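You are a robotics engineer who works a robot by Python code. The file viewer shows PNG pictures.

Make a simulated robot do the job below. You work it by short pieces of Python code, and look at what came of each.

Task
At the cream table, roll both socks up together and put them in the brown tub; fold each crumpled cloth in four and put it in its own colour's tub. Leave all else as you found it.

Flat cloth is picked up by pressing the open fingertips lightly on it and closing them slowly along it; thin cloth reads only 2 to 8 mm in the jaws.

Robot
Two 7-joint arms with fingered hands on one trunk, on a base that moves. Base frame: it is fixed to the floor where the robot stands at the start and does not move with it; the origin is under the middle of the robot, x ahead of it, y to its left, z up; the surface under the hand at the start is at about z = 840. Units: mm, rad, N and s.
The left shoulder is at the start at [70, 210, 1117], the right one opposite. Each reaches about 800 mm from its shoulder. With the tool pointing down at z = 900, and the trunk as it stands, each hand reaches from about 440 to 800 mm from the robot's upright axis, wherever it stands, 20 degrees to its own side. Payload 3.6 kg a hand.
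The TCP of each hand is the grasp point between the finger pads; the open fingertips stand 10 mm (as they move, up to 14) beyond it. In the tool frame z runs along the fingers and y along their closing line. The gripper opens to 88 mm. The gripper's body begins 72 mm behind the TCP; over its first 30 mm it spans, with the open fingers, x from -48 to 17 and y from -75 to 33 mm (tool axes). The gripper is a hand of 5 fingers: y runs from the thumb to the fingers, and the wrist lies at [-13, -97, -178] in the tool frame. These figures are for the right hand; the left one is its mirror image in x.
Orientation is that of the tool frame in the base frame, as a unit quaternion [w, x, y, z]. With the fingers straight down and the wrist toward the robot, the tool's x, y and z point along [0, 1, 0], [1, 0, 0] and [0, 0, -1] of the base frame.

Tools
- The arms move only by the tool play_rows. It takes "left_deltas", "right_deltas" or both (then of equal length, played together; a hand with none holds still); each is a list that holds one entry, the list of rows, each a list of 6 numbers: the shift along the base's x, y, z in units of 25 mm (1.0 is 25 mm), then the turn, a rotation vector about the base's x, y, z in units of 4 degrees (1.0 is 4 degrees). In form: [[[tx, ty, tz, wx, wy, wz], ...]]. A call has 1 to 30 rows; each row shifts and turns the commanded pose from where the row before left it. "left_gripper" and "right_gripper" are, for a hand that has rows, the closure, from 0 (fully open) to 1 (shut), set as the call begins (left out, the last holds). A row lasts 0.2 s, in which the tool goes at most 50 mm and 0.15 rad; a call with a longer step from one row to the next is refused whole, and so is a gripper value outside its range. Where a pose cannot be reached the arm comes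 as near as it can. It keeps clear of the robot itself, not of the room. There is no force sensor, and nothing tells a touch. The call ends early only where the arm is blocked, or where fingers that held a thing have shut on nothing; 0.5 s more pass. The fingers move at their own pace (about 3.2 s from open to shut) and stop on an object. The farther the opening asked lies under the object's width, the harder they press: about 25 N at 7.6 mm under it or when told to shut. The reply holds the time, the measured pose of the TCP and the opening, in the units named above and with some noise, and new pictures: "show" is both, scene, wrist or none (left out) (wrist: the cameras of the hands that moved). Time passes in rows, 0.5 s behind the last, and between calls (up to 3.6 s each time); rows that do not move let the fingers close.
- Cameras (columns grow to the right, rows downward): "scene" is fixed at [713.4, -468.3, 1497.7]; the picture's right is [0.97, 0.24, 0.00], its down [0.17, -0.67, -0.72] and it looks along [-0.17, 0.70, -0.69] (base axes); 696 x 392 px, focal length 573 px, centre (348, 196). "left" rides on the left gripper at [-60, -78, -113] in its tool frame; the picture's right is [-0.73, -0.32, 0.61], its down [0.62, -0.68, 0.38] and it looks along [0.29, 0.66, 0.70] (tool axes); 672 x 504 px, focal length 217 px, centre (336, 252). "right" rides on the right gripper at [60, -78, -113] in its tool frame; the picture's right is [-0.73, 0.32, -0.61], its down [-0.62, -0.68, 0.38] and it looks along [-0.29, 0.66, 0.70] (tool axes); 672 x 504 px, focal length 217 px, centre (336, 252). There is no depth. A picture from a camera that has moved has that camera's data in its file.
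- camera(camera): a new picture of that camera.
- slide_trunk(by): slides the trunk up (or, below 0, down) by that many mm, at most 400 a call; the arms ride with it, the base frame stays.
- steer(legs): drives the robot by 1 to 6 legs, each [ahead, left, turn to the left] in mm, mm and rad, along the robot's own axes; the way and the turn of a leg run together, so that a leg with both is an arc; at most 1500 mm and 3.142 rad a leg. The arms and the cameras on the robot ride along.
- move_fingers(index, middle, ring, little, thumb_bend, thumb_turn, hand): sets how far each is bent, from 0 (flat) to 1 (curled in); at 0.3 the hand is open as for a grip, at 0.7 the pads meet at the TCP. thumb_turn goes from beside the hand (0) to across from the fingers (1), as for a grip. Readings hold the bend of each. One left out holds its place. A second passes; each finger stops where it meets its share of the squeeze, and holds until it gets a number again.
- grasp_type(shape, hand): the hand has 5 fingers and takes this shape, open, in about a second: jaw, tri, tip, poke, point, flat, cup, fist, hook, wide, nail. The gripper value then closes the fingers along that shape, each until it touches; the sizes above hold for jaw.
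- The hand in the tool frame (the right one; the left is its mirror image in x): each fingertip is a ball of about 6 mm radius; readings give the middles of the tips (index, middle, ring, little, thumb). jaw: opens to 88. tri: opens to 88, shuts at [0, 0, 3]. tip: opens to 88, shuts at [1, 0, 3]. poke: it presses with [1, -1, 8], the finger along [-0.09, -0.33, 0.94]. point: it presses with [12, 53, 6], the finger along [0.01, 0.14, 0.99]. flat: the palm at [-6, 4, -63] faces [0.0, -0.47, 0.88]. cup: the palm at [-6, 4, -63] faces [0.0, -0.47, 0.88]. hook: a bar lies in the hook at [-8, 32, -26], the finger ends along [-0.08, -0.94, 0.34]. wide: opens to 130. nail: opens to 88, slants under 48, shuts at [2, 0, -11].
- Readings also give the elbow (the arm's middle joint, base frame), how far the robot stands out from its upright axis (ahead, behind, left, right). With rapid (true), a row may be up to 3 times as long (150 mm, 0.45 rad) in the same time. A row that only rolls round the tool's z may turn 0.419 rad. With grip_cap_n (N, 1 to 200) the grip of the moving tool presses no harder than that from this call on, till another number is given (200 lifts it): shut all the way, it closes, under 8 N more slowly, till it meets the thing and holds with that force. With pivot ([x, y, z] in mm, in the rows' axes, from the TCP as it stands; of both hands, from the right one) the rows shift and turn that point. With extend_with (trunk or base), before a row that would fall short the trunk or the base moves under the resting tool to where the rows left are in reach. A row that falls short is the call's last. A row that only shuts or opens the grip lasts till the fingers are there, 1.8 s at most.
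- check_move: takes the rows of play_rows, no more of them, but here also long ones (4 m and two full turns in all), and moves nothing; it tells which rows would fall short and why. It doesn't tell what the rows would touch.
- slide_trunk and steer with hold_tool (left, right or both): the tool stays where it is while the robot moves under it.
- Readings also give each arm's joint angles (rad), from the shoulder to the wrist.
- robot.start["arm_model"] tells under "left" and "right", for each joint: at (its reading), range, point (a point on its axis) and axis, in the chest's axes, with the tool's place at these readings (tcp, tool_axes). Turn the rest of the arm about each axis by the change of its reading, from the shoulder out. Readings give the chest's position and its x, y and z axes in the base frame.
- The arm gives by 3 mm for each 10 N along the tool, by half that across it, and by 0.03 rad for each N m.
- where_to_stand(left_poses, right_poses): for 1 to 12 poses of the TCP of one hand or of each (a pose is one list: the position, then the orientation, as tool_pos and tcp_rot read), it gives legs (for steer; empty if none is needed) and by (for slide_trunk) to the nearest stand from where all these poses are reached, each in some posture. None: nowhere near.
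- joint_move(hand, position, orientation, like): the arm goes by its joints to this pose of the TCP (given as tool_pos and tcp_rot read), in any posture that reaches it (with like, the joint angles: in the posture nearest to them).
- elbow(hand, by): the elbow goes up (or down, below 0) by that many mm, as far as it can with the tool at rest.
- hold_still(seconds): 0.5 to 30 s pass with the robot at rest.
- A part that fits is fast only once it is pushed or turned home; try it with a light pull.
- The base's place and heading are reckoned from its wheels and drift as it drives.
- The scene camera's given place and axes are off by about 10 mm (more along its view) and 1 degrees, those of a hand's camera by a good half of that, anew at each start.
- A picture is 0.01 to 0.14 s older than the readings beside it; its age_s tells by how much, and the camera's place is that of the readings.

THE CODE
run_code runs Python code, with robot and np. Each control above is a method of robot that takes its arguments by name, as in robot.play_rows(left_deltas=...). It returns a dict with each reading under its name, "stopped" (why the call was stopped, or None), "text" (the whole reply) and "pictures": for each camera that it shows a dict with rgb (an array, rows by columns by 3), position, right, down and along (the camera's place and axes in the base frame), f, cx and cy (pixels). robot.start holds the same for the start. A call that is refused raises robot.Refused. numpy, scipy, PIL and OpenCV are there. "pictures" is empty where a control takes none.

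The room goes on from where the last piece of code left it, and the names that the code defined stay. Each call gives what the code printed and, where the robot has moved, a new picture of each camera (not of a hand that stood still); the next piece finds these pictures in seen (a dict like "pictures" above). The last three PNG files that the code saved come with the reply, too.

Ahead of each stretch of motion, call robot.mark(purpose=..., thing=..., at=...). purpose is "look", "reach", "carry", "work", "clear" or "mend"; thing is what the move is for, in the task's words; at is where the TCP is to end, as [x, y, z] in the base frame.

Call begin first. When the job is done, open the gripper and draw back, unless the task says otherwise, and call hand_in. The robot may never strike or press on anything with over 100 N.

Request:
begin()

```text
The code runs in /workdir/runs/start0.
time: 0.0
left_tool_pos: [529.2, 207.1, 1002.6]
left_tcp_rot: [-0.001, 0.707, 0.707, -0.001]
left_width: 87.8
left_shape: jaw
left_bend: [0.3, 0.3, 0.3, 0.3, 0.3, 0.97]
left_fingertips: [[-4.1, 49.2, 2.4], [9.3, 49.4, 3.6], [22.4, 50.5, -0.1], [35.8, 48.3, -16.1], [-0.5, -48.7, 1.4]]
left_joint angles: [2.021, 0.979, -1.901, 2.03, 1.232, -1.187, 1.136]
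left_elbow: [249.0, 450.0, 1193.0]
right_tool_pos: [520.4, -227.8, 1001.8]
right_tcp_rot: [-0.002, 0.707, 0.707, 0.001]
right_width: 87.7
right_shape: jaw
right_bend: [0.3, 0.3, 0.3, 0.3, 0.3, 0.97]
right_fingertips: [[4.8, 49.5, 2.9], [-8.6, 50.0, 2.7], [-22.7, 50.3, -0.9], [-36.3, 47.7, -15.8], [-1.1, -50.3, 1.0]]
right_joint angles: [2.035, 1.056, -1.913, 2.061, 1.237, -1.18, 1.091]
right_elbow: [231.0, -464.0, 1187.0]
trunk travel left (down, up): [-653.0, 287.0]
robot x, y, heading: [-1.3, 1.4, -0.003]
stands out: [590.0, 270.0, 520.0, 540.0]
chest position: [3.0, -0.1, 1117.3]
chest axes: [[1.0, 0.0, -0.0027], [0.0, 1.0, 0.0001], [0.0027, -0.0001, 1.0]]
at 0 s; pictures: scene, right, left
```

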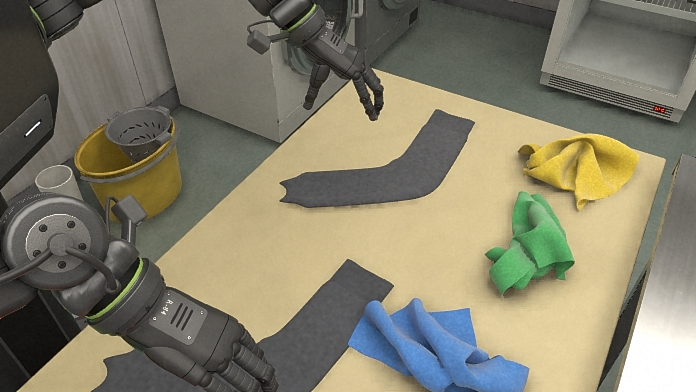

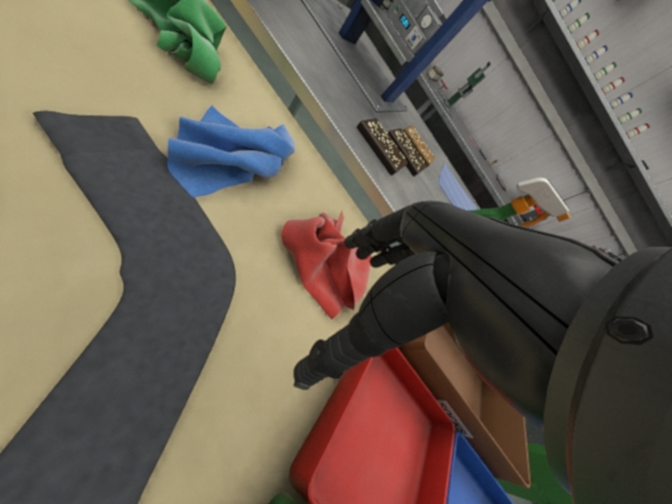

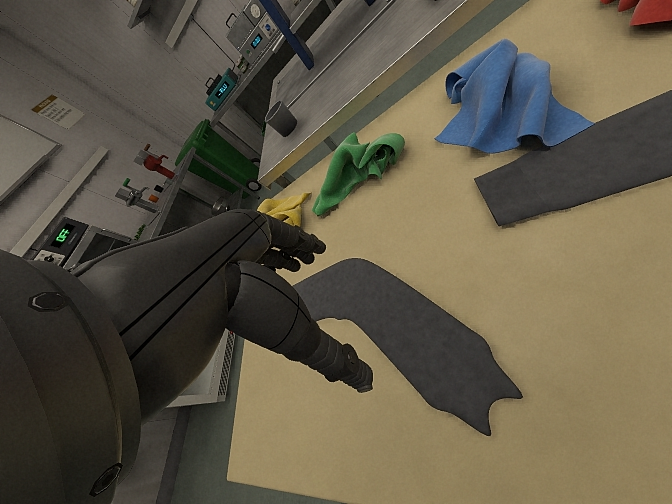

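```python
import cv2, json
from PIL import Image
from scipy.spatial.transform import Rotation as R
print(robot.start.keys())
P=robot.start['pictures']
for k,v in P.items():
    print(k,{a:(np.round(b,3).tolist() if a!='rgb' else b.shape) for a,b in v.items()})
print(robot.start['arm_model'])
def proj(c,p):
    p=np.asarray(p,float)-np.asarray(c['position'])
    z=p@np.asarray(c['along'])
    return np.stack([c['cx']+c['f']*(p@np.asarray(c['right']))/z, c['cy']+c['f']*(p@np.asarray(c['down']))/z],-1),z
def ray(c,u,v):
    d=np.asarray(c['along'])+np.asarray(c['right'])*(u-c['cx'])/c['f']+np.asarray(c['down'])*(v-c['cy'])/c['f']
    return d/np.linalg.norm(d)
def hit(c,u,v,z=840):
    d=ray(c,u,v);o=np.asarray(c['position'])
    return o+d*(z-o[2])/d[2]
def ortho(c,x0=200,x1=1100,y0=-1100,y1=700,z=840,s=0.7,grid=100,name=None):
    xs=np.arange(x1,x0,-1/s); ys=np.arange(y1,y0,-1/s)
    X,Y=np.meshgrid(xs,ys,indexing='ij')
    uv,d=proj(c,np.stack([X,Y,np.full_like(X,z)],-1))
    uv[d<=0]=-10
    im=cv2.remap(np.ascontiguousarray(c['rgb']),uv[...,0].astype('f4'),uv[...,1].astype('f4'),cv2.INTER_CUBIC)
    if grid:
        ov=im.copy()
        for x in range(int(np.ceil(x0/grid)*grid),int(x1)+1,grid):
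            r=int(round((x1-x)*s)); cv2.line(ov,(0,r),(im.shape[1],r),(255,255,255),1)
        for y in range(int(np.ceil(y0/grid)*grid),int(y1)+1,grid):
            r=int(round((y1-y)*s)); cv2.line(ov,(r,0),(r,im.shape[0]),(255,255,255),1)
        im=cv2.addWeighted(ov,0.35,im,0.65,0)
        for x in range(int(np.ceil(x0/grid)*grid),int(x1)+1,grid):
            r=int(round((x1-x)*s)); cv2.putText(im,str(x),(2,r-2),0,0.4,(255,0,255),1)
        for y in range(int(np.ceil(y0/grid)*grid),int(y1)+1,grid):
            r=int(round((y1-y)*s)); cv2.putText(im,str(y),(r+2,12),0,0.4,(255,0,255),1)
    if name: Image.fromarray(im).save(name)
    return im
for k in P: ortho(P[k],name=f'o_{k}.png')
```

```text
dict_keys(['stopped', 'text', 'time', 'left_tool_pos', 'left_tcp_rot', 'left_width', 'left_shape', 'left_bend', 'left_fingertips', 'left_joint angles', 'left_elbow', 'right_tool_pos', 'right_tcp_rot', 'right_width', 'right_shape', 'right_bend', 'right_fingertips', 'right_joint angles', 'right_elbow', 'trunk travel left (down, up)', 'robot x, y, heading', 'stands out', 'chest position', 'chest axes', 'pictures', 'arm_model'])
scene {'position': [713.4, -468.3, 1497.7], 'right': [0.971, 0.239, 0.0], 'down': [0.165, -0.671, -0.723], 'along': [-0.173, 0.702, -0.691], 'f': 572.8, 'cx': 348.0, 'cy': 196.0, 'age_s': 0.053, 'rgb': (392, 696, 3)}
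right {'position': [443.2, -168.2, 1115.0], 'right': [0.325, -0.727, 0.605], 'down': [-0.682, -0.623, -0.383], 'along': [0.655, -0.288, -0.698], 'f': 216.7, 'cx': 336.0, 'cy': 252.0, 'age_s': 0.03, 'rgb': (504, 672, 3)}
left {'position': [452.2, 146.8, 1116.7], 'right': [-0.324, -0.727, -0.606], 'down': [-0.683, 0.623, -0.382], 'along': [0.655, 0.29, -0.698], 'f': 216.7, 'cx': 336.0, 'cy': 252.0, 'age_s': 0.024, 'rgb': (504, 672, 3)}
{'left': {'at': [2.02074, 0.97983, -1.90136, 2.02999, 1.23308, -1.18647, 1.13551], 'range': [[-1.15192, 2.96706], [-0.40143, 2.56563], [-2.56563, 2.56563], [0.03491, 2.51327], [-2.86234, 2.86234], [-1.41372, 1.41372], [-3.00197, 3.00197]], 'point': [[67.0, 142.4, 0.3], [67.0, 210.4, 0.3], [113.1, 286.8, 22.7], [245.4, 449.8, 76.5], [319.6, 386.3, 77.8], [426.2, 219.9, 65.6], [459.5, 219.9, 21.8]], 'axis': [[0.0, -1.0, 0.0001], [-0.4374, 0.0001, 0.8993], [-0.501, -0.8304, -0.2436], [0.1713, 0.1807, -0.9685], [-0.5384, 0.8404, 0.0616], [-0.7217, -0.4221, -0.5486], [-0.6052, 0.0001, 0.7961]], 'slides': [False, False, False, False, False, False, False], 'tcp': [523.9, 207.3, -111.8], 'tool_axes': [[-0.0003, 1.0, -0.0003], [1.0, 0.0003, 0.0042], [0.0042, -0.0003, -1.0]]}, 'right': {'at': [2.03593, 1.0554, -1.91271, 2.06176, 1.23709, -1.17914, 1.09013], 'range': [[-1.15192, 2.96706], [-0.40143, 2.56563], [-2.56563, 2.56563], [0.03491, 2.51327], [-2.86234, 2.86234], [-1.41372, 1.41372], [-3.00197, 3.00197]], 'point': [[67.0, -142.3, 0.3], [67.0, -210.2, 0.3], [107.5, -290.3, 20.8], [227.7, -463.6, 70.6], [304.3, -403.2, 73.3], [417.4, -240.8, 64.8], [450.7, -240.7, 21.0]], 'axis': [[0.0, -1.0, 0.0001], [0.4509, -0.0001, -0.8926], [0.44, -0.87, 0.2223], [-0.1644, 0.1653, 0.9724], [0.5711, 0.8198, -0.0429], [0.7061, -0.4639, 0.535], [0.605, 0.0025, -0.7962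]], 'slides': [False, False, False, False, False, False, False], 'tcp': [515.0, -227.7, -112.6], 'tool_axes': [[-0.0002, 1.0, 0.003], [1.0, 0.0001, 0.004], [0.004, 0.003, -1.0]]}}
at 0 s; pictures: o_scene.png, o_right.png, o_left.png
```

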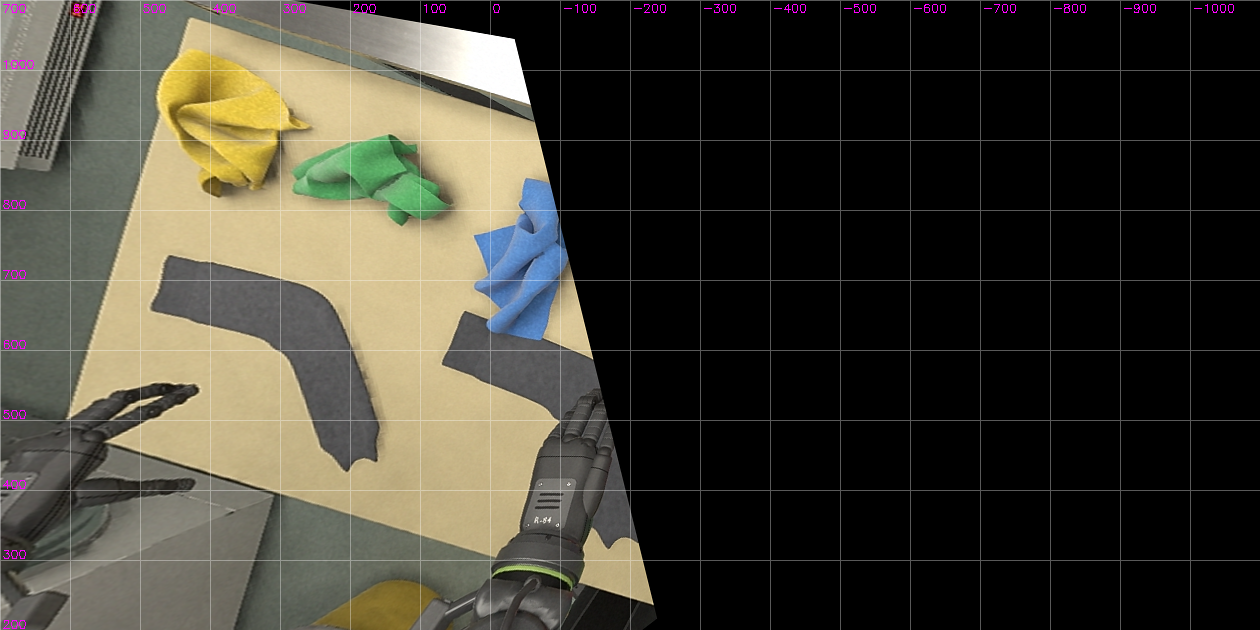

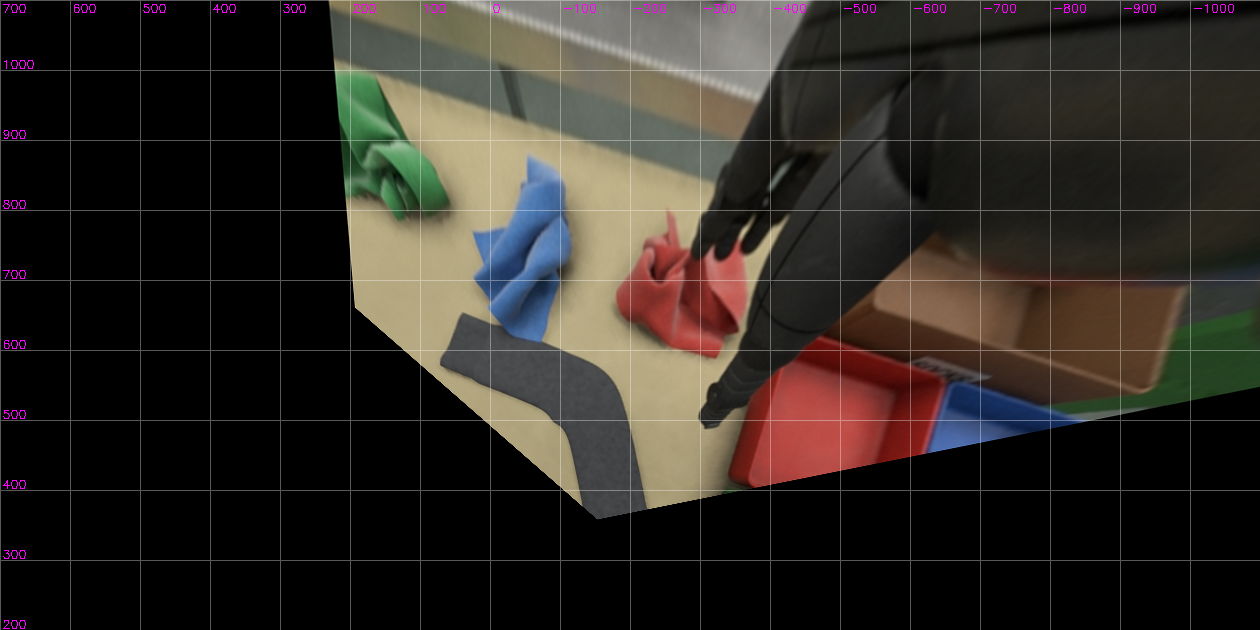

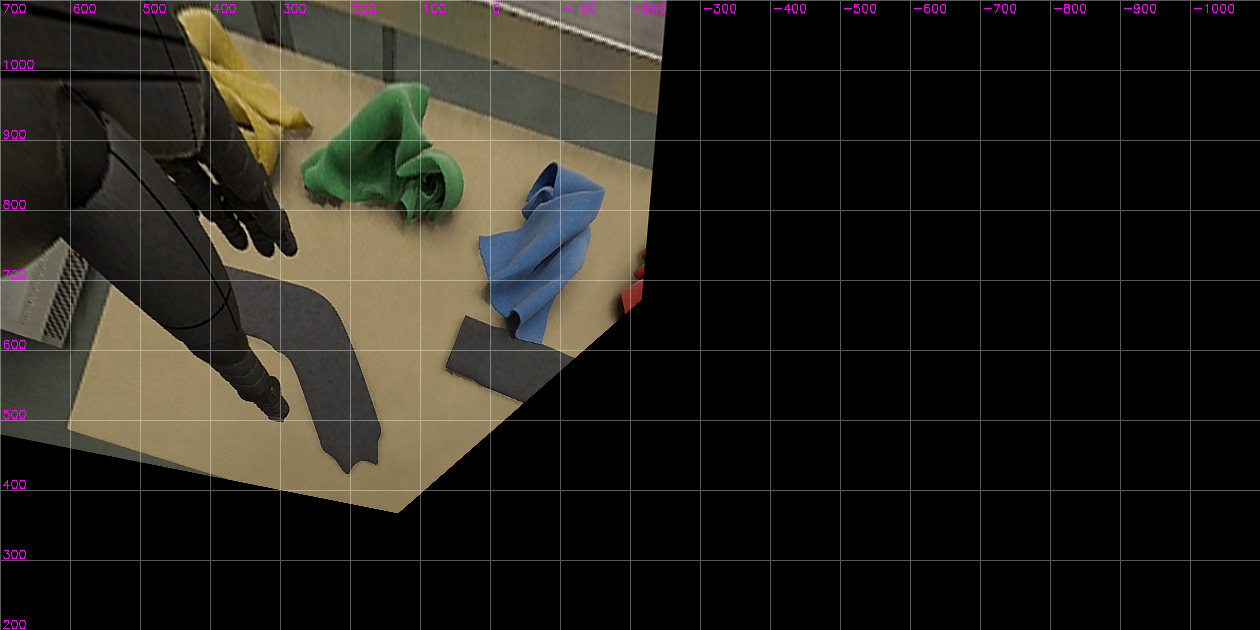

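```python
def big(c,name,box=None,s=2,gain=1.0):
    im=c['rgb']
    if box: im=im[box[1]:box[3],box[0]:box[2]]
    im=np.clip(im.astype(float)*gain,0,255).astype('u1')
    Image.fromarray(im).resize((int(im.shape[1]*s),int(im.shape[0]*s)),Image.LANCZOS).save(name)
big(P['scene'],'a.png',s=2.2);big(P['right'],'b.png',s=2);big(P['left'],'c.png',s=2,gain=1.4)
```

```text
at 0 s; pictures: a.png, b.png, c.png
```

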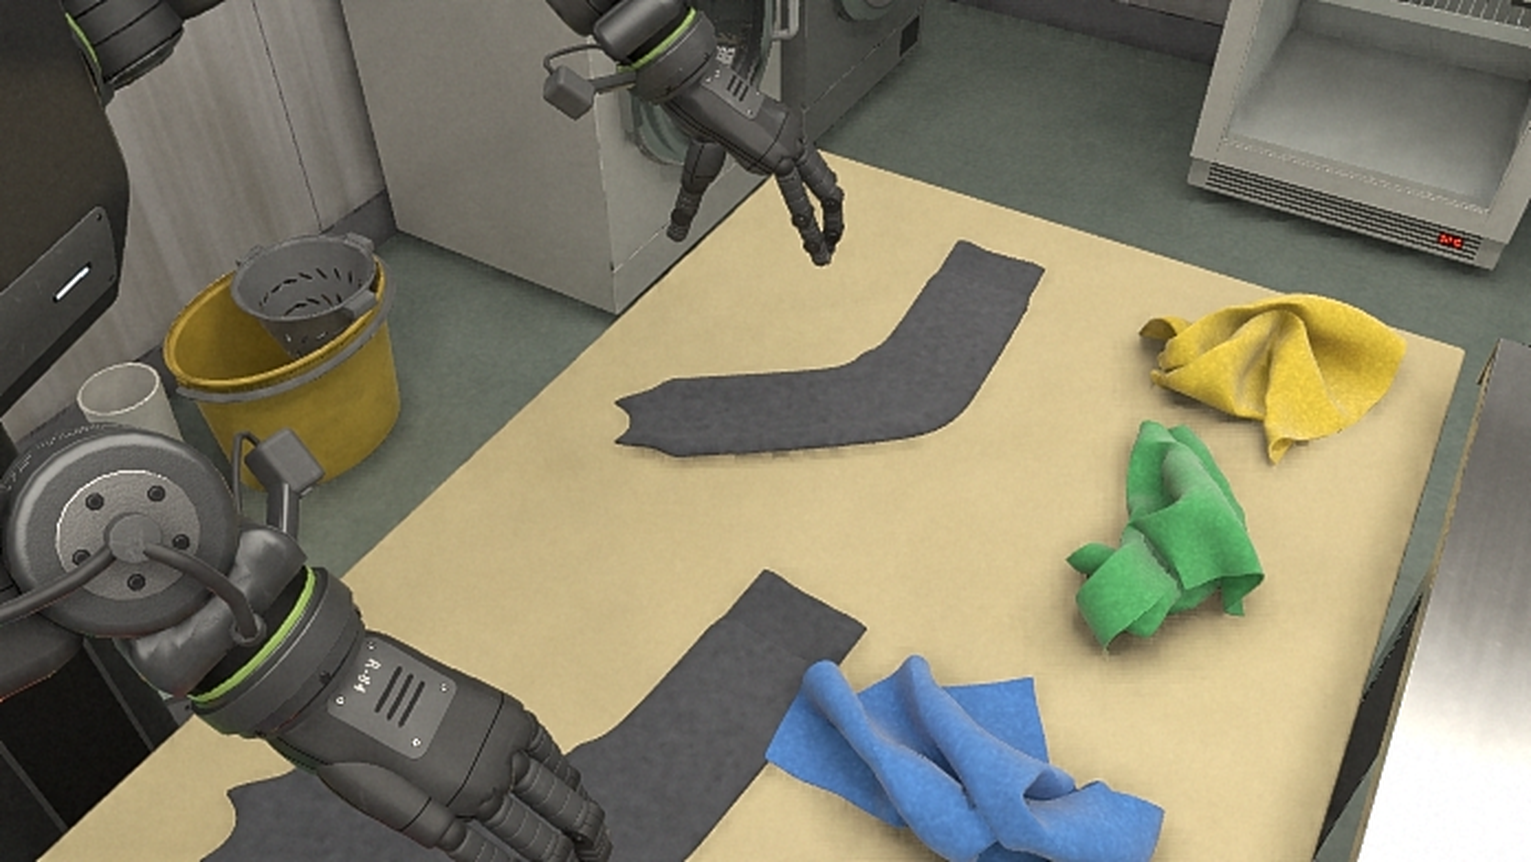

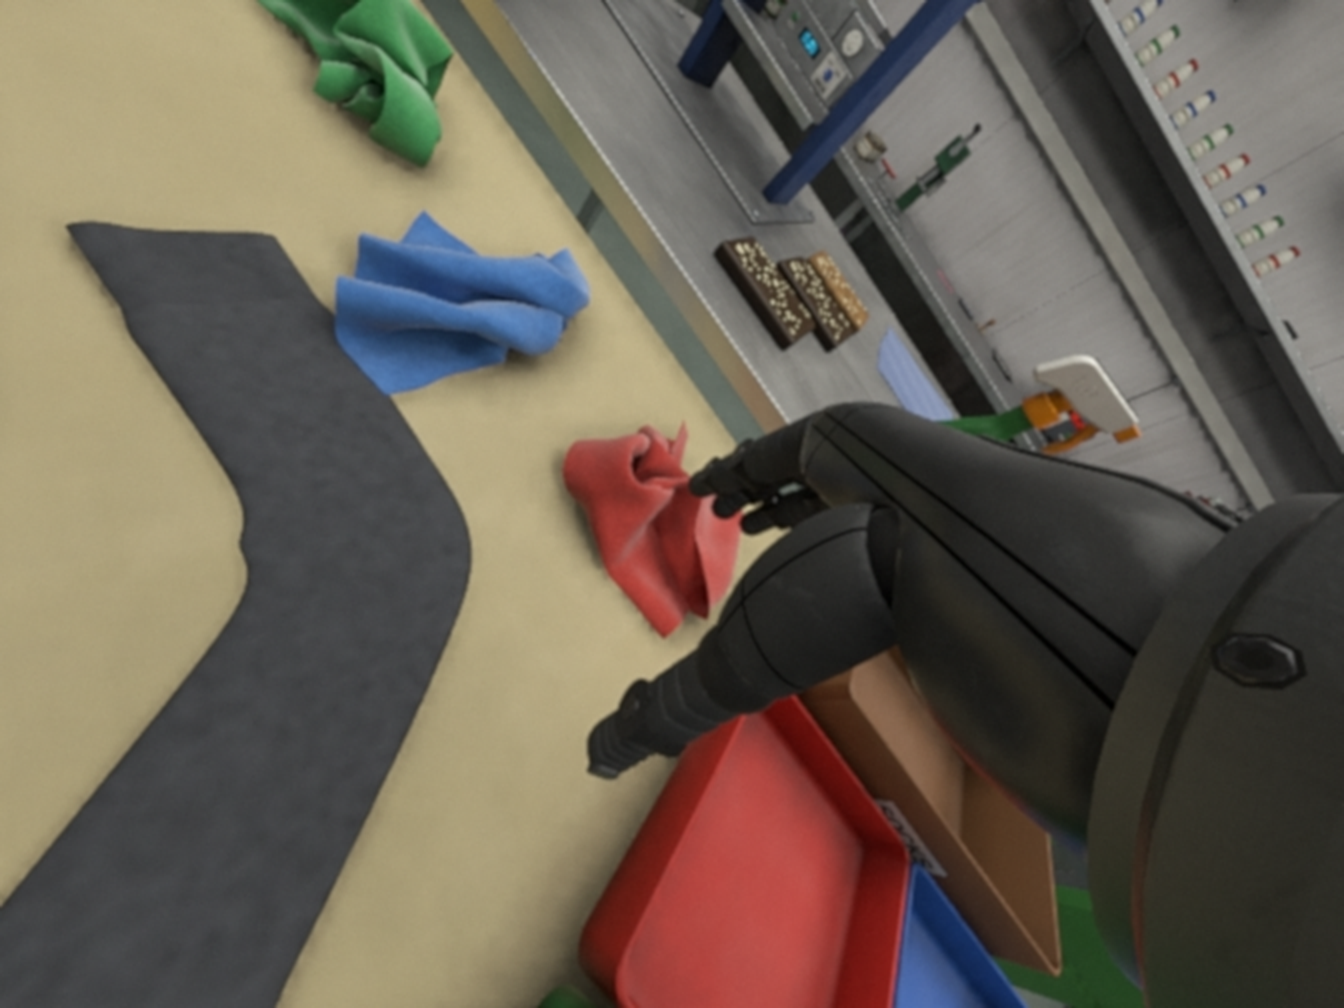

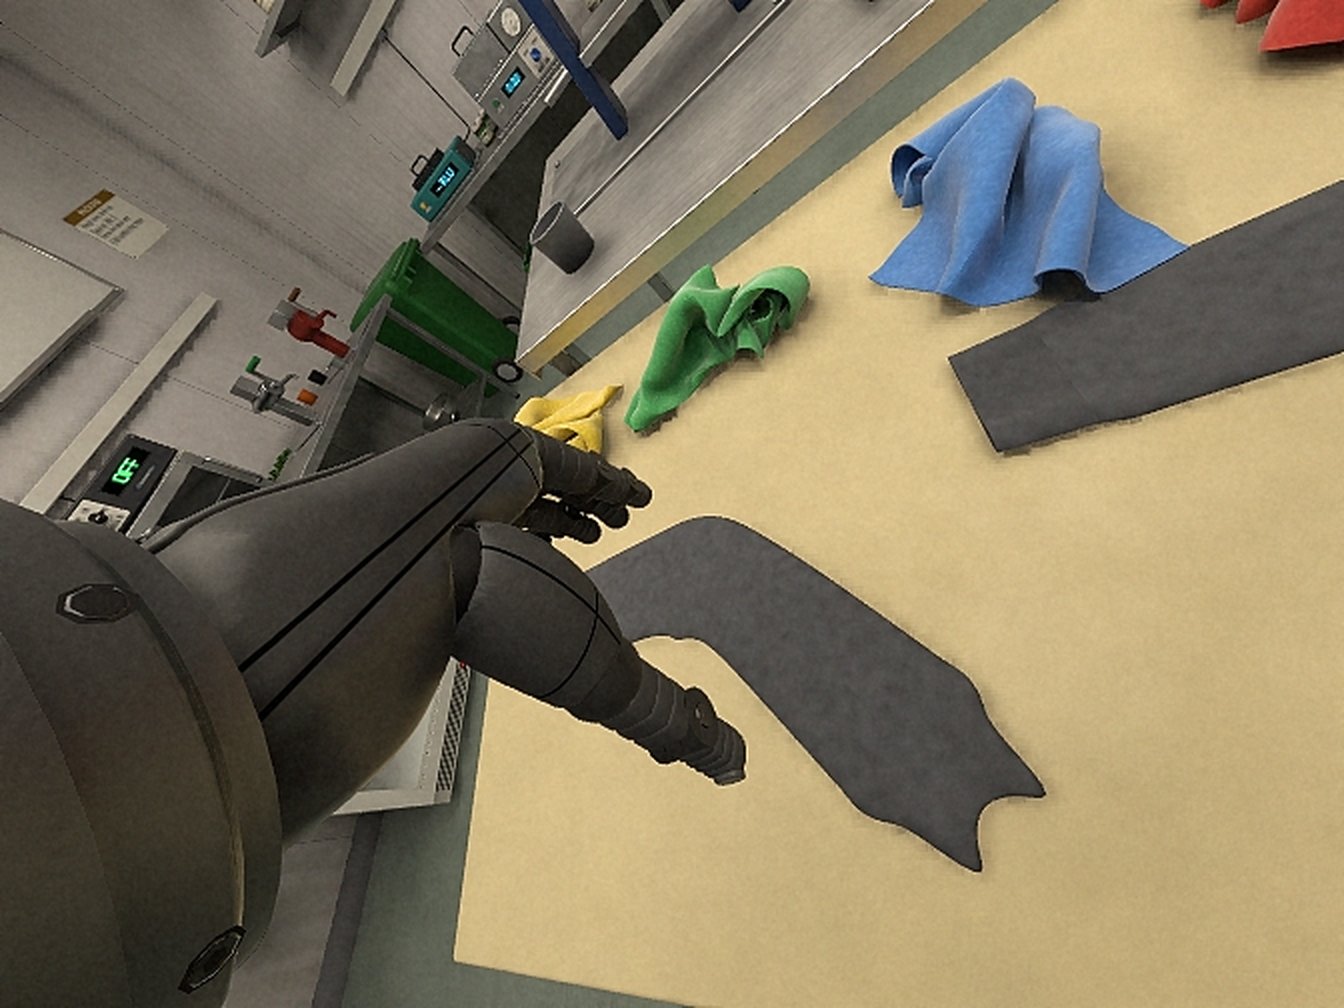

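```python
S=P['scene']
for n,(u,v) in dict(bucket_front=(160,213),bucket_right=(181,185),bucket_left=(115,222),wm_corner=(280,142),wm_back=(181,104),wm_far=(362,68),fridge1=(541,86),fridge2=(678,122),wallfoot=(100,140)).items():
    print(n,hit(S,u,v,0).round())
for z in (300,):
    print('bucket rim',[hit(S,u,v,z).round() for u,v in [(76,160),(130,178),(176,130),(120,118)]])
print('can',[hit(S,55,178,z).round() for z in (100,200,300,400)])
def tri(obs):
    A=np.zeros((3,3));b=np.zeros(3)
    for c,u,v in obs:
        d=ray(c,u,v);M=np.eye(3)-np.outer(d,d);A+=M;b+=M@np.asarray(c['position'])
    p=np.linalg.solve(A,b)
    return p,[ (proj(c,p)[0]-[u,v]).round(1).tolist() for c,u,v in obs]
L=P['left'];Rr=P['right']
pts={'Rcuff_near':[(S,766/2.2,569/2.2),(L,1000/2,452/2),(Rr,67/2,226/2)],
'Rcuff_far':[(S,866/2.2,629/2.2),(L,948/2,357/2),(Rr,275/2,236/2)],
'blue_c':[(S,1032/2.2,678/2.2),(L,869/2,278/2),(Rr,424/2,211/2)],
'blue_c2':[(S,766/2.2,759/2.2),(L,1189/2,247/2),(Rr,388/2,393/2)],
'toe1':[(S,614/2.2,402/2.2),(L,979/2,872/2)],
'toe2':[(S,614/2.2,442/2.2),(L,1046/2,795/2)],
'ytip':[(S,1274/2.2,463/2.2),(L,623/2,385/2)]}
for k,o in pts.items():
    o=[(c,u-.5,v-.5) for c,u,v in o]
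    p,e=tri(o);print(k,p.round(1),e,[hit(*x).round()[:2] for x in o])
print('table',hit(S,1464/2.2,350/2.2),hit(S,1312/2.2,860/2.2),hit(S,830/2.2,152/2.2),hit(S,340/2.2,578/2.2),hit(S,40/2.2,860/2.2),hit(L,455/2,960/2))
```

```text
bucket_front [-310.  802.    0.]
bucket_right [-303.  960.    0.]
bucket_left [-447.  721.    0.]
wm_corner [ -17. 1306.    0.]
wm_back [-544. 1462.    0.]
wm_far [ 187. 1961.    0.]
fridge1 [1046. 2006.    0.]
fridge2 [1630. 1856.    0.]
wallfoot [-759. 1137.    0.]
bucket rim [array([-483.,  703.,  300.]), array([-269.,  666.,  300.]), array([-240.,  928.,  300.]), array([-463.,  945.,  300.])]
can [array([-699.,  790.,  100.]), array([-598.,  700.,  200.]), array([-496.,  610.,  300.]), array([-395.,  520.,  400.])]
Rcuff_near [577.4  66.2 843.6] [[-2.6, -0.0], [-4.0, -0.7], [2.7, 1.6]] [array([580.,  70.]), array([576.,  63.]), array([579.,  71.])]
Rcuff_far [653.4  36.4 840.3] [[-1.6, -0.5], [-2.4, -0.3], [1.5, 1.9]] [array([656.,  36.]), array([651.,  35.]), array([654.,  39.])]
blue_c [761.4  19.2 845. ] [[-1.6, 0.1], [-2.1, -0.4], [0.6, 1.5]] [array([764.,  23.]), array([763.,  16.]), array([769.,  25.])]
blue_c2 [613.  -72.5 839.4] [[-1.9, -0.2], [-4.5, -0.2], [0.3, 1.2]] [array([616., -73.]), array([609., -73.]), array([614., -71.])]
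toe1 [424.3 205.4 839.4] [[-0.7, 0.1], [-1.5, -1.4]] [array([426., 205.]), array([423., 205.])]
toe2 [438.6 162.6 839.8] [[-1.0, 0.1], [-2.2, -1.6]] [array([440., 163.]), array([437., 162.])]
ytip [918.3 253.8 842. ] [[-0.5, 0.8], [-0.6, -0.1]] [array([920., 258.]), array([919., 253.])]
table [1075.66077875  428.29849637  840.        ] [927.10516948 -62.68050066 840.        ] [515.30772568 602.04219171 840.        ] [304.6869516   -6.98210238 840.        ] [ 238.93074168 -231.99550663  840.        ] [486.61468341 601.45094035 840.        ]
at 0 s; pictures: none, as the robot has not moved
```

```python
from scipy.optimize import least_squares
from scipy.spatial import cKDTree
AM=robot.start['arm_model']
def _rot(a,t):
    K=np.array([[0,-a[2],a[1]],[a[2],0,-a[0]],[-a[1],a[0],0]]);return np.eye(3)+np.sin(t)*K+(1-np.cos(t))*K@K
MOD={h:dict(at=np.array(AM[h]['at']),rng=np.array(AM[h]['range']),pt=np.array(AM[h]['point']),ax=np.array([np.array(a)/np.linalg.norm(a) for a in AM[h]['axis']]),tcp=np.array(AM[h]['tcp']),Rt=np.array(AM[h]['tool_axes']).T) for h in AM}
def fk(h,q,full=False):
    m=MOD[h];Rm=np.eye(3);t=np.zeros(3);pts=[];axs=[]
    for i in range(7):
        pts.append(Rm@m['pt'][i]+t);axs.append(Rm@m['ax'][i])
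        Ri=_rot(m['ax'][i],q[i]-m['at'][i]);ti=m['pt'][i]-Ri@m['pt'][i]
        t=Rm@ti+t;Rm=Rm@Ri
    p=Rm@m['tcp']+t;Rt=Rm@m['Rt']
    return (p,Rt,np.array(pts),np.array(axs)) if full else (p,Rt)
R0=np.array([[0,1,0],[1,0,0],[0,0,-1.]]).T
def ori(yaw=0,tilt=0,lean=0):
    return R.from_euler('ZYX',[yaw,-tilt,lean],degrees=True).as_matrix()@R0
def unori(M):
    e=R.from_matrix(M@R0.T).as_euler('ZYX',degrees=True);return np.array([e[0],-e[1],e[2]])
def q2m(q): return R.from_quat([q[1],q[2],q[3],q[0]]).as_matrix()
def m2q(M):
    q=R.from_matrix(M).as_quat();return [float(q[3]),float(q[0]),float(q[1]),float(q[2])]
def ik(h,p,M,stand=(0,0,0,1117),q0=None,it=150):
    # stand: x,y,heading(deg),chest z
    Rz=R.from_euler('z',stand[2],degrees=True).as_matrix()
    p=Rz.T@(np.array(p,float)-[stand[0],stand[1],stand[3]])-[3,0,0];M=Rz.T@M
    m=MOD[h];q=np.array(m['at'] if q0 is None else q0,float);lo,hi=m['rng'][:,0]+.03,m['rng'][:,1]-.03;mid=(lo+hi)/2;half=(hi-lo)/2
    for k in range(it):
        pc,Rc,pts,axs=fk(h,q,True)
        e=np.r_[(p-pc)/300,R.from_matrix(M@Rc.T).as_rotvec()]
        J=np.vstack([np.cross(axs,pc-pts).T/300,axs.T])
        Ji=J.T@np.linalg.inv(J@J.T+1e-3*np.eye(6))
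        g=-((q-mid)/half)**5/half*(0.3 if k<it-20 else 0)
        dq=Ji@e+(np.eye(7)-np.linalg.pinv(J)@J)@g
        dq*=min(1,0.3/max(1e-9,np.abs(dq).max()))
        q=np.clip(q+dq,lo,hi)
    pc,Rc,pts,axs=fk(h,q,True)
    err=np.linalg.norm(p-pc)+300*np.linalg.norm(R.from_matrix(M@Rc.T).as_rotvec())
    mar=np.minimum(q-m['rng'][:,0],m['rng'][:,1]-q)
    return q,err,mar.min(),int(mar.argmin())+1,Rz@pts[3]+[stand[0],stand[1],stand[3]]
PHI=-16.65
EU=np.array([np.cos(np.radians(PHI)),np.sin(np.radians(PHI))]);EV=np.array([-EU[1],EU[0]])
def uv2xy(u,v): return u*EU+v*EV
def xy2uv(p): p=np.asarray(p)[...,:2];return np.stack([p@EU,p@EV],-1)
# sock outlines
def outline(c,seed,box,thr=110):
    x0,x1,y0,y1=box
    im=ortho(c,x0,x1,y0,y1,s=1,grid=0).astype(int)
    m=((im.max(2)<thr)&(im.max(2)-im.min(2)<25)&(im.max(2)>20)).astype('u1')
    n,l=cv2.connectedComponents(m);m=(l==l[int(x1-seed[0]),int(y1-seed[1])]).astype('u1')
    cs=max(cv2.findContours(m,cv2.RETR_EXTERNAL,cv2.CHAIN_APPROX_NONE)[0],key=len)[:,0]
    return np.c_[x1-cs[:,1],y1-cs[:,0]].astype(float)
oL=outline(S,(620,250),(400,780,120,510),130)
oR=outline(Rr,(560,-60),(350,700,-260,100),120)
oR=oR[oR[:,0]>385]
tr=cKDTree(oL)
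def T(a,p): return p@R.from_euler('z',a[0],degrees=True).as_matrix()[:2,:2].T+a[1:]
a0=np.array([10,0,0.]);a0[1:]=np.array([695,472])-T(a0,np.array([617,53.]))
r=least_squares(lambda a:tr.query(T(a,oR))[0],a0,loss='soft_l1',x_scale=[.1,1,1]);TS=r.x;print(TS,np.mean(tr.query(T(TS,oR))[0]))
def Tinv(a,p): return (p-a[1:])@R.from_euler('z',a[0],degrees=True).as_matrix()[:2,:2]
im=ortho(S,250,800,-300,550,s=1.5)
for p in Tinv(TS,oL): cv2.circle(im,(int((550-p[1])*1.5),int((800-p[0])*1.5)),1,(255,0,0),-1)
for p in oR: cv2.circle(im,(int((550-p[1])*1.5),int((800-p[0])*1.5)),1,(0,255,0),-1)
Image.fromarray(im).save('a.png')
for h in ('left','right'): print(fk(h,robot.start[h+'_joint angles'])[0],unori(q2m(robot.start[h+'_tcp_rot'])))
```

```text
[  8.18498302  96.12004657 327.09945696] 1.3423233720969907
[ 524.08632553  207.11525046 -111.48746932] [ 0.        -0.1620813  0.       ]
[ 515.00963119 -228.27785053 -113.1003954 ] [ 1.71938576e-04 -8.10403282e-02  2.43121876e-01]
at 0 s; pictures: a.png
```

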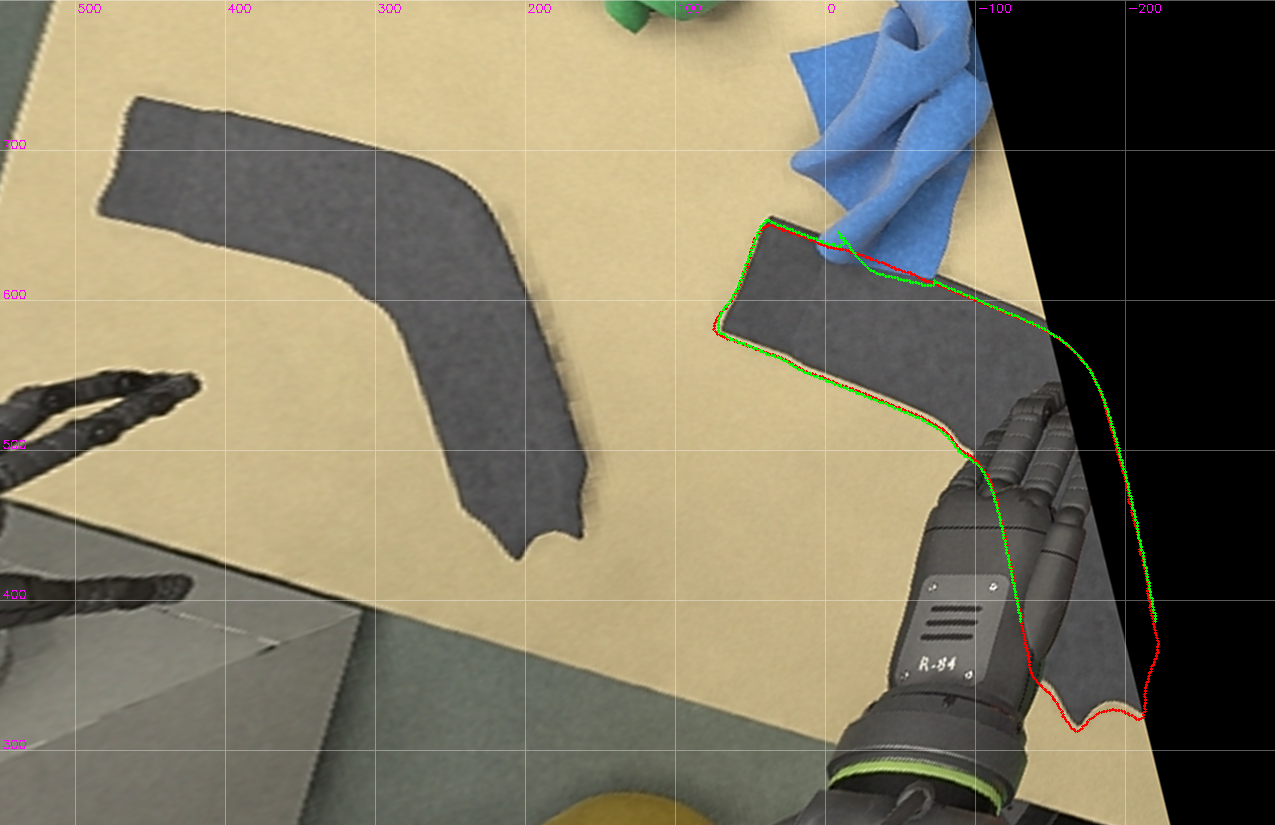

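```python
def ok(h,p,M,st):
    q,e,m,j,el=ik(h,p,M,st,it=80)
    return f"{m:.2f}/{j}" if e<3 else f"--{int(min(e,99))}/{j}"
def stand_uv(u,v,hd,z): 
    x,y=uv2xy(u,v);return (x,y,hd,z)
toeR=np.array([362,-181.]);cufR=np.array([606,24.])
toeL=T(TS,toeR);cufL=T(TS,cufR);print(toeL,cufL)
for st in [(0,0,0,1117),(0,0,0,1200),(0,0,0,1280),stand_uv(-40,200,-16,1200),stand_uv(-40,250,0,1200),stand_uv(-40,300,-16,1200),stand_uv(-40,400,-16,1200)]:
    print(np.round(st),'pick',ok('right',[*toeR,850],ori(11),st),ok('right',[*toeR,1020],ori(11),st),ok('left',[*cufR,850],ori(-23),st),'place',ok('right',[*toeL,850],ori(19),st),ok('right',[*toeL,1020],ori(19),st),ok('left',[*cufL,850],ori(-15),st))
foot=[(470,197),(620,248)];leg=[(645,290),(690,450)]
for st in [stand_uv(-40,200,-16,1200),stand_uv(-40,200,0,1200),stand_uv(-40,400,-16,1200),stand_uv(-40,400,-16,1300)]:
  print(np.round(st))
  for h in ('left','right'):
    for nm,pp,yaw in [('foot+',foot,18.5),('leg+',leg,75.5),('leg-',leg,-104.5),('foot-',foot,-161.5)]:
        print('  ',h,nm,[[ok(h,[*p,870],ori(yaw,t),st) for t in (45,0,-40,-80)] for p in pp])
```

```text
[480.2014441  199.48096271] [692.53020735 437.13090758]
[   0    0    0 1117] pick --81/4 --82/4 0.50/6 place 0.20/2 0.21/2 0.19/4
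[   0    0    0 1200] pick 0.08/4 --99/4 0.57/6 place 0.20/2 0.20/2 --29/4
[   0    0    0 1280] pick 0.31/4 --89/4 0.69/6 place 0.17/2 0.20/2 --78/4
[  19.  203.  -16. 1200.] pick 0.44/4 0.26/4 0.43/6 place 0.37/6 0.43/6 0.79/6
[  33.  251.    0. 1200.] pick 0.41/4 0.23/4 --90/2 place 0.29/6 0.27/4 0.69/6
[  48.  299.  -16. 1200.] pick 0.63/4 0.46/4 0.28/2 place 0.40/6 0.40/4 0.64/6
[  76.  395.  -16. 1200.] pick 0.78/5 0.45/6 --99/2 place 0.43/4 0.25/4 0.48/6
[  19.  203.  -16. 1200.]
   left foot+ [['--99/3', '0.11/3', '0.32/6', '0.04/6'], ['0.40/6', '0.20/6', '0.23/6', '--99/6']]
   left leg+ [['--99/3', '0.08/6', '0.27/6', '0.16/6'], ['--99/3', '0.10/6', '0.20/6', '--83/6']]
   left leg- [['--99/6', '0.22/6', '0.24/6', '--6/3'], ['--99/6', '--98/6', '0.21/6', '0.08/6']]
   left foot- [['--99/6', '0.16/6', '0.34/6', '0.03/3'], ['--99/6', '--99/6', '0.30/6', '0.16/6']]
   right foot+ [['0.63/6', '0.36/6', '0.18/2', '--99/2'], ['0.37/2', '0.13/2', '--99/2', '--99/6']]
   right leg+ [['--65/2', '--99/2', '--99/2', '--99/2'], ['--99/2', '--99/2', '--99/2', '--99/2']]
   right leg- [['--99/2', '--99/2', '--99/6', '--99/2'], ['--99/2', '--99/2', '--99/6', '--99/2']]
   right foot- [['--99/7', '--99/3', '--99/2', '0.03/7'], ['--99/2', '--99/2', '--99/7', '--99/7']]
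[  19.  203.    0. 1200.]
   left foot+ [['0.27/2', '0.17/6', '0.31/6', '--84/6'], ['0.35/2', '0.27/6', '0.07/6', '--99/6']]
   left leg+ [['--99/6', '--6/6', '0.20/6', '--27/6'], ['--72/4', '0.08/6', '--21/6', '--99/6']]
   left leg- [['--99/6', '--18/6', '0.10/6', '--63/2'], ['--99/6', '--93/6', '--19/4', '--22/6']]
   left foot- [['--99/4', '0.04/6', '0.34/6', '0.08/6'], ['--99/6', '--99/6', '0.25/6', '0.20/6']]
   right foot+ [['0.47/4', '0.28/6', '0.29/6', '--99/6'], ['0.63/6', '0.47/6', '--48/6', '--99/6']]
   right leg+ [['0.40/4', '0.22/2', '--99/6', '--99/6'], ['--99/2', '--99/2', '--99/6', '--99/6']]
   right leg- [['--99/2', '--99/6', '--10/6', '0.57/2'], ['--99/6', '--99/6', '--99/2', '--99/2']]
   right foot- [['--99/3', '--99/3', '--99/2', '0.03/7'], ['--99/2', '--99/2', '--99/7', '--78/7']]
[  76.  395.  -16. 1200.]
   left foot+ [['--99/3', '0.08/2', '0.31/6', '0.08/6'], ['--99/3', '0.17/6', '0.20/6', '--99/6']]
   left leg+ [['--99/3', '--60/3', '0.30/6', '0.45/6'], ['--99/3', '0.07/6', '0.28/6', '0.24/6']]
   left leg- [['0.21/6', '0.41/6', '0.17/6', '--99/2'], ['--99/6', '0.27/6', '0.24/6', '--27/3']]
   left foot- [['--99/6', '0.18/6', '0.27/6', '--87/2'], ['--99/6', '--99/6', '0.25/6', '0.09/6']]
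   right foot+ [['0.40/4', '0.35/4', '0.31/6', '--99/3'], ['0.86/4', '0.57/6', '0.06/6', '--99/6']]
   right leg+ [['0.25/6', '0.40/6', '--99/2', '--99/6'], ['--41/2', '--65/2', '--99/2', '--99/2']]
   right leg- [['--99/6', '--99/2', '0.24/6', '0.48/6'], ['--99/2', '--99/2', '--99/2', '--11/2']]
   right foot- [['--99/3', '--99/3', '--99/7', '0.10/6'], ['--99/2', '--99/7', '--99/7', '0.12/7']]
[  76.  395.  -16. 1300.]
   left foot+ [['--99/3', '0.03/6', '0.32/6', '--54/6'], ['0.06/2', '0.15/6', '0.23/6', '--99/6']]
   left leg+ [['--99/6', '--47/2', '0.33/6', '0.43/6'], ['--99/4', '0.07/6', '0.36/6', '0.12/6']]
   left leg- [['--46/6', '0.43/6', '0.18/2', '--99/6'], ['--99/6', '0.27/6', '0.30/6', '--25/4']]
   left foot- [['--99/6', '0.17/6', '0.26/2', '--76/2'], ['--99/6', '--73/6', '0.28/6', '0.08/6']]
   right foot+ [['0.73/7', '0.59/4', '0.34/6', '--99/6'], ['0.69/7', '0.71/6', '--31/6', '--99/6']]
   right leg+ [['--49/4', '0.16/4', '--99/2', '--99/6'], ['--93/2', '--99/2', '--99/2', '--99/2']]
   right leg- [['--99/6', '--99/2', '0.26/6', '0.44/6'], ['--99/2', '--99/2', '--99/2', '--76/2']]
   right foot- [['--99/3', '--99/3', '--99/7', '0.40/7'], ['--99/2', '--99/7', '--99/7', '0.24/7']]
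at 0 s; pictures: none, as the robot has not moved
```

```python
for st in [stand_uv(-10,230,PHI,1200),stand_uv(-10,260,PHI,1200),stand_uv(-10,260,PHI,1150),stand_uv(-30,260,PHI,1180)]:
    print(np.round(st),'pick',ok('right',[*toeR,850],ori(11),st),ok('right',[*toeR,1020],ori(11),st),ok('left',[*cufR,850],ori(-23),st),ok('left',[*cufR,1020],ori(-23),st),'place',ok('right',[*toeL,850],ori(19),st),ok('right',[*toeL,1020],ori(19),st),ok('left',[*cufL,850],ori(-15),st))
    for nm,pp,yaw in [('foot+',foot,18.5),('leg+',leg,75.5),('leg-',leg,-104.5),('foot-',foot,-161.5)]:
        print('  ',nm,[[ok('left',[*p,870],ori(yaw,t),st) for t in (25,0,-40,-70)] for p in pp])
r=robot.check_move(left_deltas=[[[0,0,0,0,0,0]]]);print(r)
```

```text
[  56.  223.  -17. 1200.] pick 0.39/4 0.21/4 0.37/6 0.36/6 place 0.33/6 0.43/6 0.76/6
   foot+ [['--99/3', '0.10/3', '0.33/6', '0.23/6'], ['--84/3', '0.17/6', '0.27/6', '--99/6']]
   leg+ [['--99/3', '0.04/3', '0.29/6', '0.35/6'], ['--99/3', '0.09/6', '0.24/6', '0.04/6']]
   leg- [['0.12/6', '0.32/6', '0.26/6', '0.08/6'], ['--99/6', '0.03/6', '0.24/6', '0.13/6']]
   foot- [['--29/6', '0.23/6', '0.35/6', '0.12/3'], ['--99/6', '--46/6', '0.31/6', '0.22/6']]
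[  65.  252.  -17. 1200.] pick 0.45/4 0.27/4 0.36/6 0.35/6 place 0.34/6 0.40/4 0.70/6
   foot+ [['--93/3', '0.14/3', '0.34/6', '0.24/6'], ['--80/3', '0.18/6', '0.27/6', '--81/6']]
   leg+ [['--99/3', '0.04/3', '0.30/6', '0.39/6'], ['--99/3', '0.09/6', '0.25/6', '0.13/6']]
   leg- [['0.19/6', '0.36/6', '0.26/6', '0.06/6'], ['--99/6', '0.11/6', '0.24/6', '0.13/6']]
   foot- [['--21/6', '0.24/6', '0.35/6', '0.16/3'], ['--99/6', '--38/6', '0.31/6', '0.22/6']]
[  65.  252.  -17. 1150.] pick 0.36/4 0.28/4 0.35/6 0.34/6 place 0.36/6 0.41/4 0.61/6
   foot+ [['--48/7', '0.17/3', '0.33/6', '0.21/6'], ['--62/3', '0.19/6', '0.23/6', '--66/6']]
   leg+ [['--99/3', '0.03/3', '0.26/6', '0.35/6'], ['--99/3', '0.04/3', '0.19/6', '0.10/6']]
   leg- [['0.20/6', '0.32/6', '0.23/6', '0.05/6'], ['--99/6', '0.08/6', '0.20/6', '0.10/6']]
   foot- [['--22/6', '0.21/6', '0.36/6', '0.21/6'], ['--99/6', '--45/6', '0.29/6', '0.22/3']]
[  46.  258.  -17. 1180.] pick 0.47/4 0.34/4 0.38/6 0.35/6 place 0.37/6 0.44/6 0.67/6
   foot+ [['--61/3', '0.16/3', '0.33/6', '0.20/6'], ['--46/3', '0.20/6', '0.24/6', '--99/6']]
   leg+ [['--99/3', '0.04/3', '0.28/6', '0.34/6'], ['--99/3', '0.08/6', '0.22/6', '0.06/6']]
   leg- [['0.14/6', '0.31/6', '0.24/6', '0.03/6'], ['--99/6', '0.04/6', '0.22/6', '0.11/6']]
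   foot- [['--46/6', '0.20/6', '0.35/6', '0.19/3'], ['--99/6', '--90/6', '0.29/6', '0.23/6']]
{'stopped': None, 'text': 'every row is in reach\nleft fingertips at the last pose, as now bent (base frame): [[577.0, 202.0, 1001.0], [578.0, 216.0, 1000.0], [578.0, 230.0, 1003.0], [576.0, 243.0, 1019.0], [478.0, 207.0, 1002.0]]', 'every row is in reach': '', 'left fingertips at the last pose, as now bent (base frame)': [[577.0, 202.0, 1001.0], [578.0, 216.0, 1000.0], [578.0, 230.0, 1003.0], [576.0, 243.0, 1019.0], [478.0, 207.0, 1002.0]], 'pictures': {}}
at 0 s; pictures: scene
```

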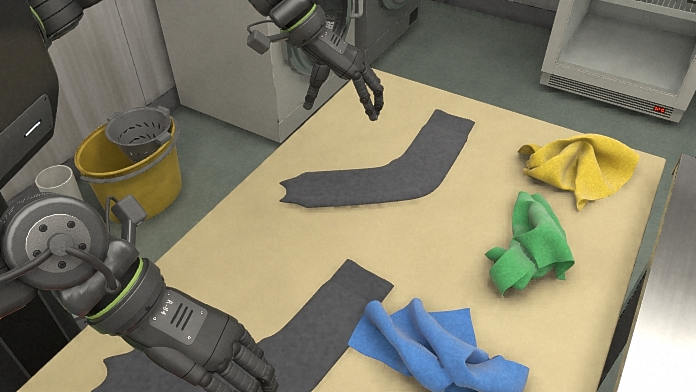

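```python
from scipy.interpolate import PchipInterpolator, CubicSpline
HS=('left','right')
RD=dict(robot.start);CMD={}
LOG=[]
def meas(h): return np.array(RD[h+'_tool_pos'],float),q2m(RD[h+'_tcp_rot'])
def sync(hs=HS):
    for h in hs: CMD[h]=meas(h)
def tips(h):
    p,M=meas(h);return p+np.array(RD[h+'_fingertips'])@M.T
def upd(r,hs=HS,pr=True):
    RD.update({k:v for k,v in r.items()});LOG.append({k:v for k,v in r.items() if k not in('pictures',)})
    if r.get('stopped'): print('STOPPED:',r['stopped'])
    if pr:
        for h in hs:
            p,M=meas(h)
            print(f"t={RD['time']} {h} p={p.round(1)} err={(p-CMD[h][0]).round(1)} ori={unori(M).round(1)} w={RD[h+'_width']} tipz={(tips(h)[:,2]-6).round(1)}")
    return r
def stand():
    x,y,a=RD['robot x, y, heading'];return (x,y,np.degrees(a),RD['chest position'][2])
def drive(u,v,hd=PHI,**kw):
    x,y,a=RD['robot x, y, heading'];d=uv2xy(u,v)-[x,y]
    d=np.array([[np.cos(a),np.sin(a)],[-np.sin(a),np.cos(a)]])@d;th=np.radians(hd)-a
    if abs(th)>1e-4:
        V=np.array([[np.sin(th),-(1-np.cos(th))],[1-np.cos(th),np.sin(th)]])/th;d=np.linalg.solve(V,d)
    r=robot.steer(legs=[[float(d[0]),float(d[1]),float(th)]],**kw);upd(r,pr=False);sync()
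    print('stand',np.round(stand(),1),xy2uv(stand()[:2]).round(1));return r
def W(p,yaw=None,tilt=0,lean=0,M=None):
    return (np.array(p,float), M if M is not None else (None if yaw is None else ori(yaw,tilt,lean)))
def _path(h,wps,v,w):
    ps=[CMD[h][0]];Ms=[CMD[h][1]]
    for p,M in wps: ps.append(np.array(p,float));Ms.append(Ms[-1] if M is None else M)
    d=[max(np.linalg.norm(ps[i+1]-ps[i])/v,np.degrees(np.linalg.norm(R.from_matrix(Ms[i+1]@Ms[i].T).as_rotvec()))/w,1e-3) for i in range(len(ps)-1)]
    return np.array(ps),Ms,np.array(d)
def plan(left=None,right=None,v=30,w=6,n=None,ease=True):
    pa={h:_path(h,x,v,w) for h,x in (('left',left),('right',right)) if x is not None}
    if len(pa)==2 and len(pa['left'][2])==len(pa['right'][2]):
        d=np.maximum(pa['left'][2],pa['right'][2]);pa={h:(x[0],x[1],d) for h,x in pa.items()}
    tot=max(x[2].sum() for x in pa.values())
    if n is None: n=int(np.ceil(tot+(1.5 if ease and tot>1 else 0)))
    n=max(n,1)
    wt=np.ones(n)
    if ease and n>=4: wt[0]=wt[-1]=0.45;wt[1]*=0.85;wt[-2]*=0.85
    s=np.r_[0,np.cumsum(wt)/wt.sum()]
    out={}
    for h,(ps,Ms,d) in pa.items():
        t=np.r_[0,np.cumsum(d)/d.sum()]
        pp=PchipInterpolator(t,ps)(s)
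        qs=[R.from_matrix(M).as_quat() for M in Ms]
        for i in range(1,len(qs)):
            if qs[i]@qs[i-1]<0: qs[i]=-qs[i]
        if len(Ms)==2:
            rv=R.from_matrix(Ms[1]@Ms[0].T).as_rotvec();MM=[R.from_rotvec(rv*x).as_matrix()@Ms[0] for x in s]
        else: MM=list(R.from_quat(PchipInterpolator(t,np.array(qs))(s)).as_matrix())
        out[h]=(pp,MM)
    return out
def rows_of(pp,MM):
    return [np.r_[(pp[i+1]-pp[i])/25,np.degrees(R.from_matrix(MM[i+1]@MM[i].T).as_rotvec())/4].round(5).tolist() for i in range(len(pp)-1)]
def chk(left=None,right=None,**kw):
    pl=plan(left,right,**kw);a={h+'_deltas':[rows_of(*x)] for h,x in pl.items()}
    r=robot.check_move(**a);print(len(list(a.values())[0][0]),'rows:',r['text']);return r
def play(pl,lg=None,rg=None,show=None,hold=0,pr=True,check=True,**kw):
    rows={h:rows_of(*x)+[[0]*6]*hold for h,x in pl.items()}
    n=len(list(rows.values())[0])
    for i in range(0,n,30):
        a={h+'_deltas':[x[i:i+30]] for h,x in rows.items()}
        if check and any(np.abs(x).max()>0 for x in a.values()):
            c=robot.check_move(**a)
            if not c['text'].startswith('every row is in reach'): raise RuntimeError(c['text'])
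        if lg is not None and i==0: a['left_gripper']=float(lg)
        if rg is not None and i==0: a['right_gripper']=float(rg)
        if show: a['show']=show
        r=robot.play_rows(**a,**kw)
        for h,(pp,MM) in pl.items():
            j=min(i+30,len(pp)-1);CMD[h]=(pp[j].copy(),MM[j].copy())
        upd(r,list(pl),pr)
        if r.get('stopped'): print(r['text'][:400]);raise RuntimeError('stopped')
    return r
def go(left=None,right=None,v=30,w=6,n=None,ease=True,**kw):
    return play(plan(left,right,v,w,n,ease),**kw)
def mark(purpose,thing,at): robot.mark(purpose=purpose,thing=thing,at=[float(round(x)) for x in at])
sync()
mark('reach','right sock',[*toeR,850])
r=drive(-15,255);print(r['text'])
```

```text
stand [  56.8  242.7  -16.1 1117.3] [-15.1 248.8]
time: 2.5
left_tool_pos: [622.8, 293.0, 1002.6]
left_tcp_rot: [-0.001, 0.8, 0.6, -0.001]
left_width: 87.8
left_shape: jaw
left_bend: [0.3, 0.3, 0.3, 0.3, 0.3, 0.97]
left_fingertips: [[-4.1, 49.2, 2.4], [9.3, 49.4, 3.6], [22.4, 50.5, -0.1], [35.8, 48.3, -16.1], [-0.5, -48.7, 1.4]]
left_joint angles: [2.021, 0.981, -1.901, 2.03, 1.234, -1.187, 1.136]
left_elbow: [421.0, 605.0, 1193.0]
right_tool_pos: [493.4, -122.3, 1001.6]
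right_tcp_rot: [-0.002, 0.8, 0.6, 0.001]
right_width: 87.7
right_shape: jaw
right_bend: [0.3, 0.3, 0.3, 0.3, 0.3, 0.97]
right_fingertips: [[4.8, 49.5, 2.9], [-8.6, 50.0, 2.7], [-22.7, 50.3, -0.9], [-36.3, 47.7, -15.8], [-1.1, -50.3, 1.0]]
right_joint angles: [2.035, 1.056, -1.913, 2.061, 1.237, -1.18, 1.089]
right_elbow: [150.0, -268.0, 1187.0]
trunk travel left (down, up): [-653.0, 287.0]
robot x, y, heading: [56.8, 242.7, -0.281]
stands out: [590.0, 270.0, 520.0, 540.0]
chest position: [60.0, 240.6, 1117.3]
chest axes: [[0.9604, -0.2787, -0.0026], [0.2787, 0.9604, 0.0004], [0.0023, -0.0011, 1.0]]
at 3 s; pictures: scene, right, left
```

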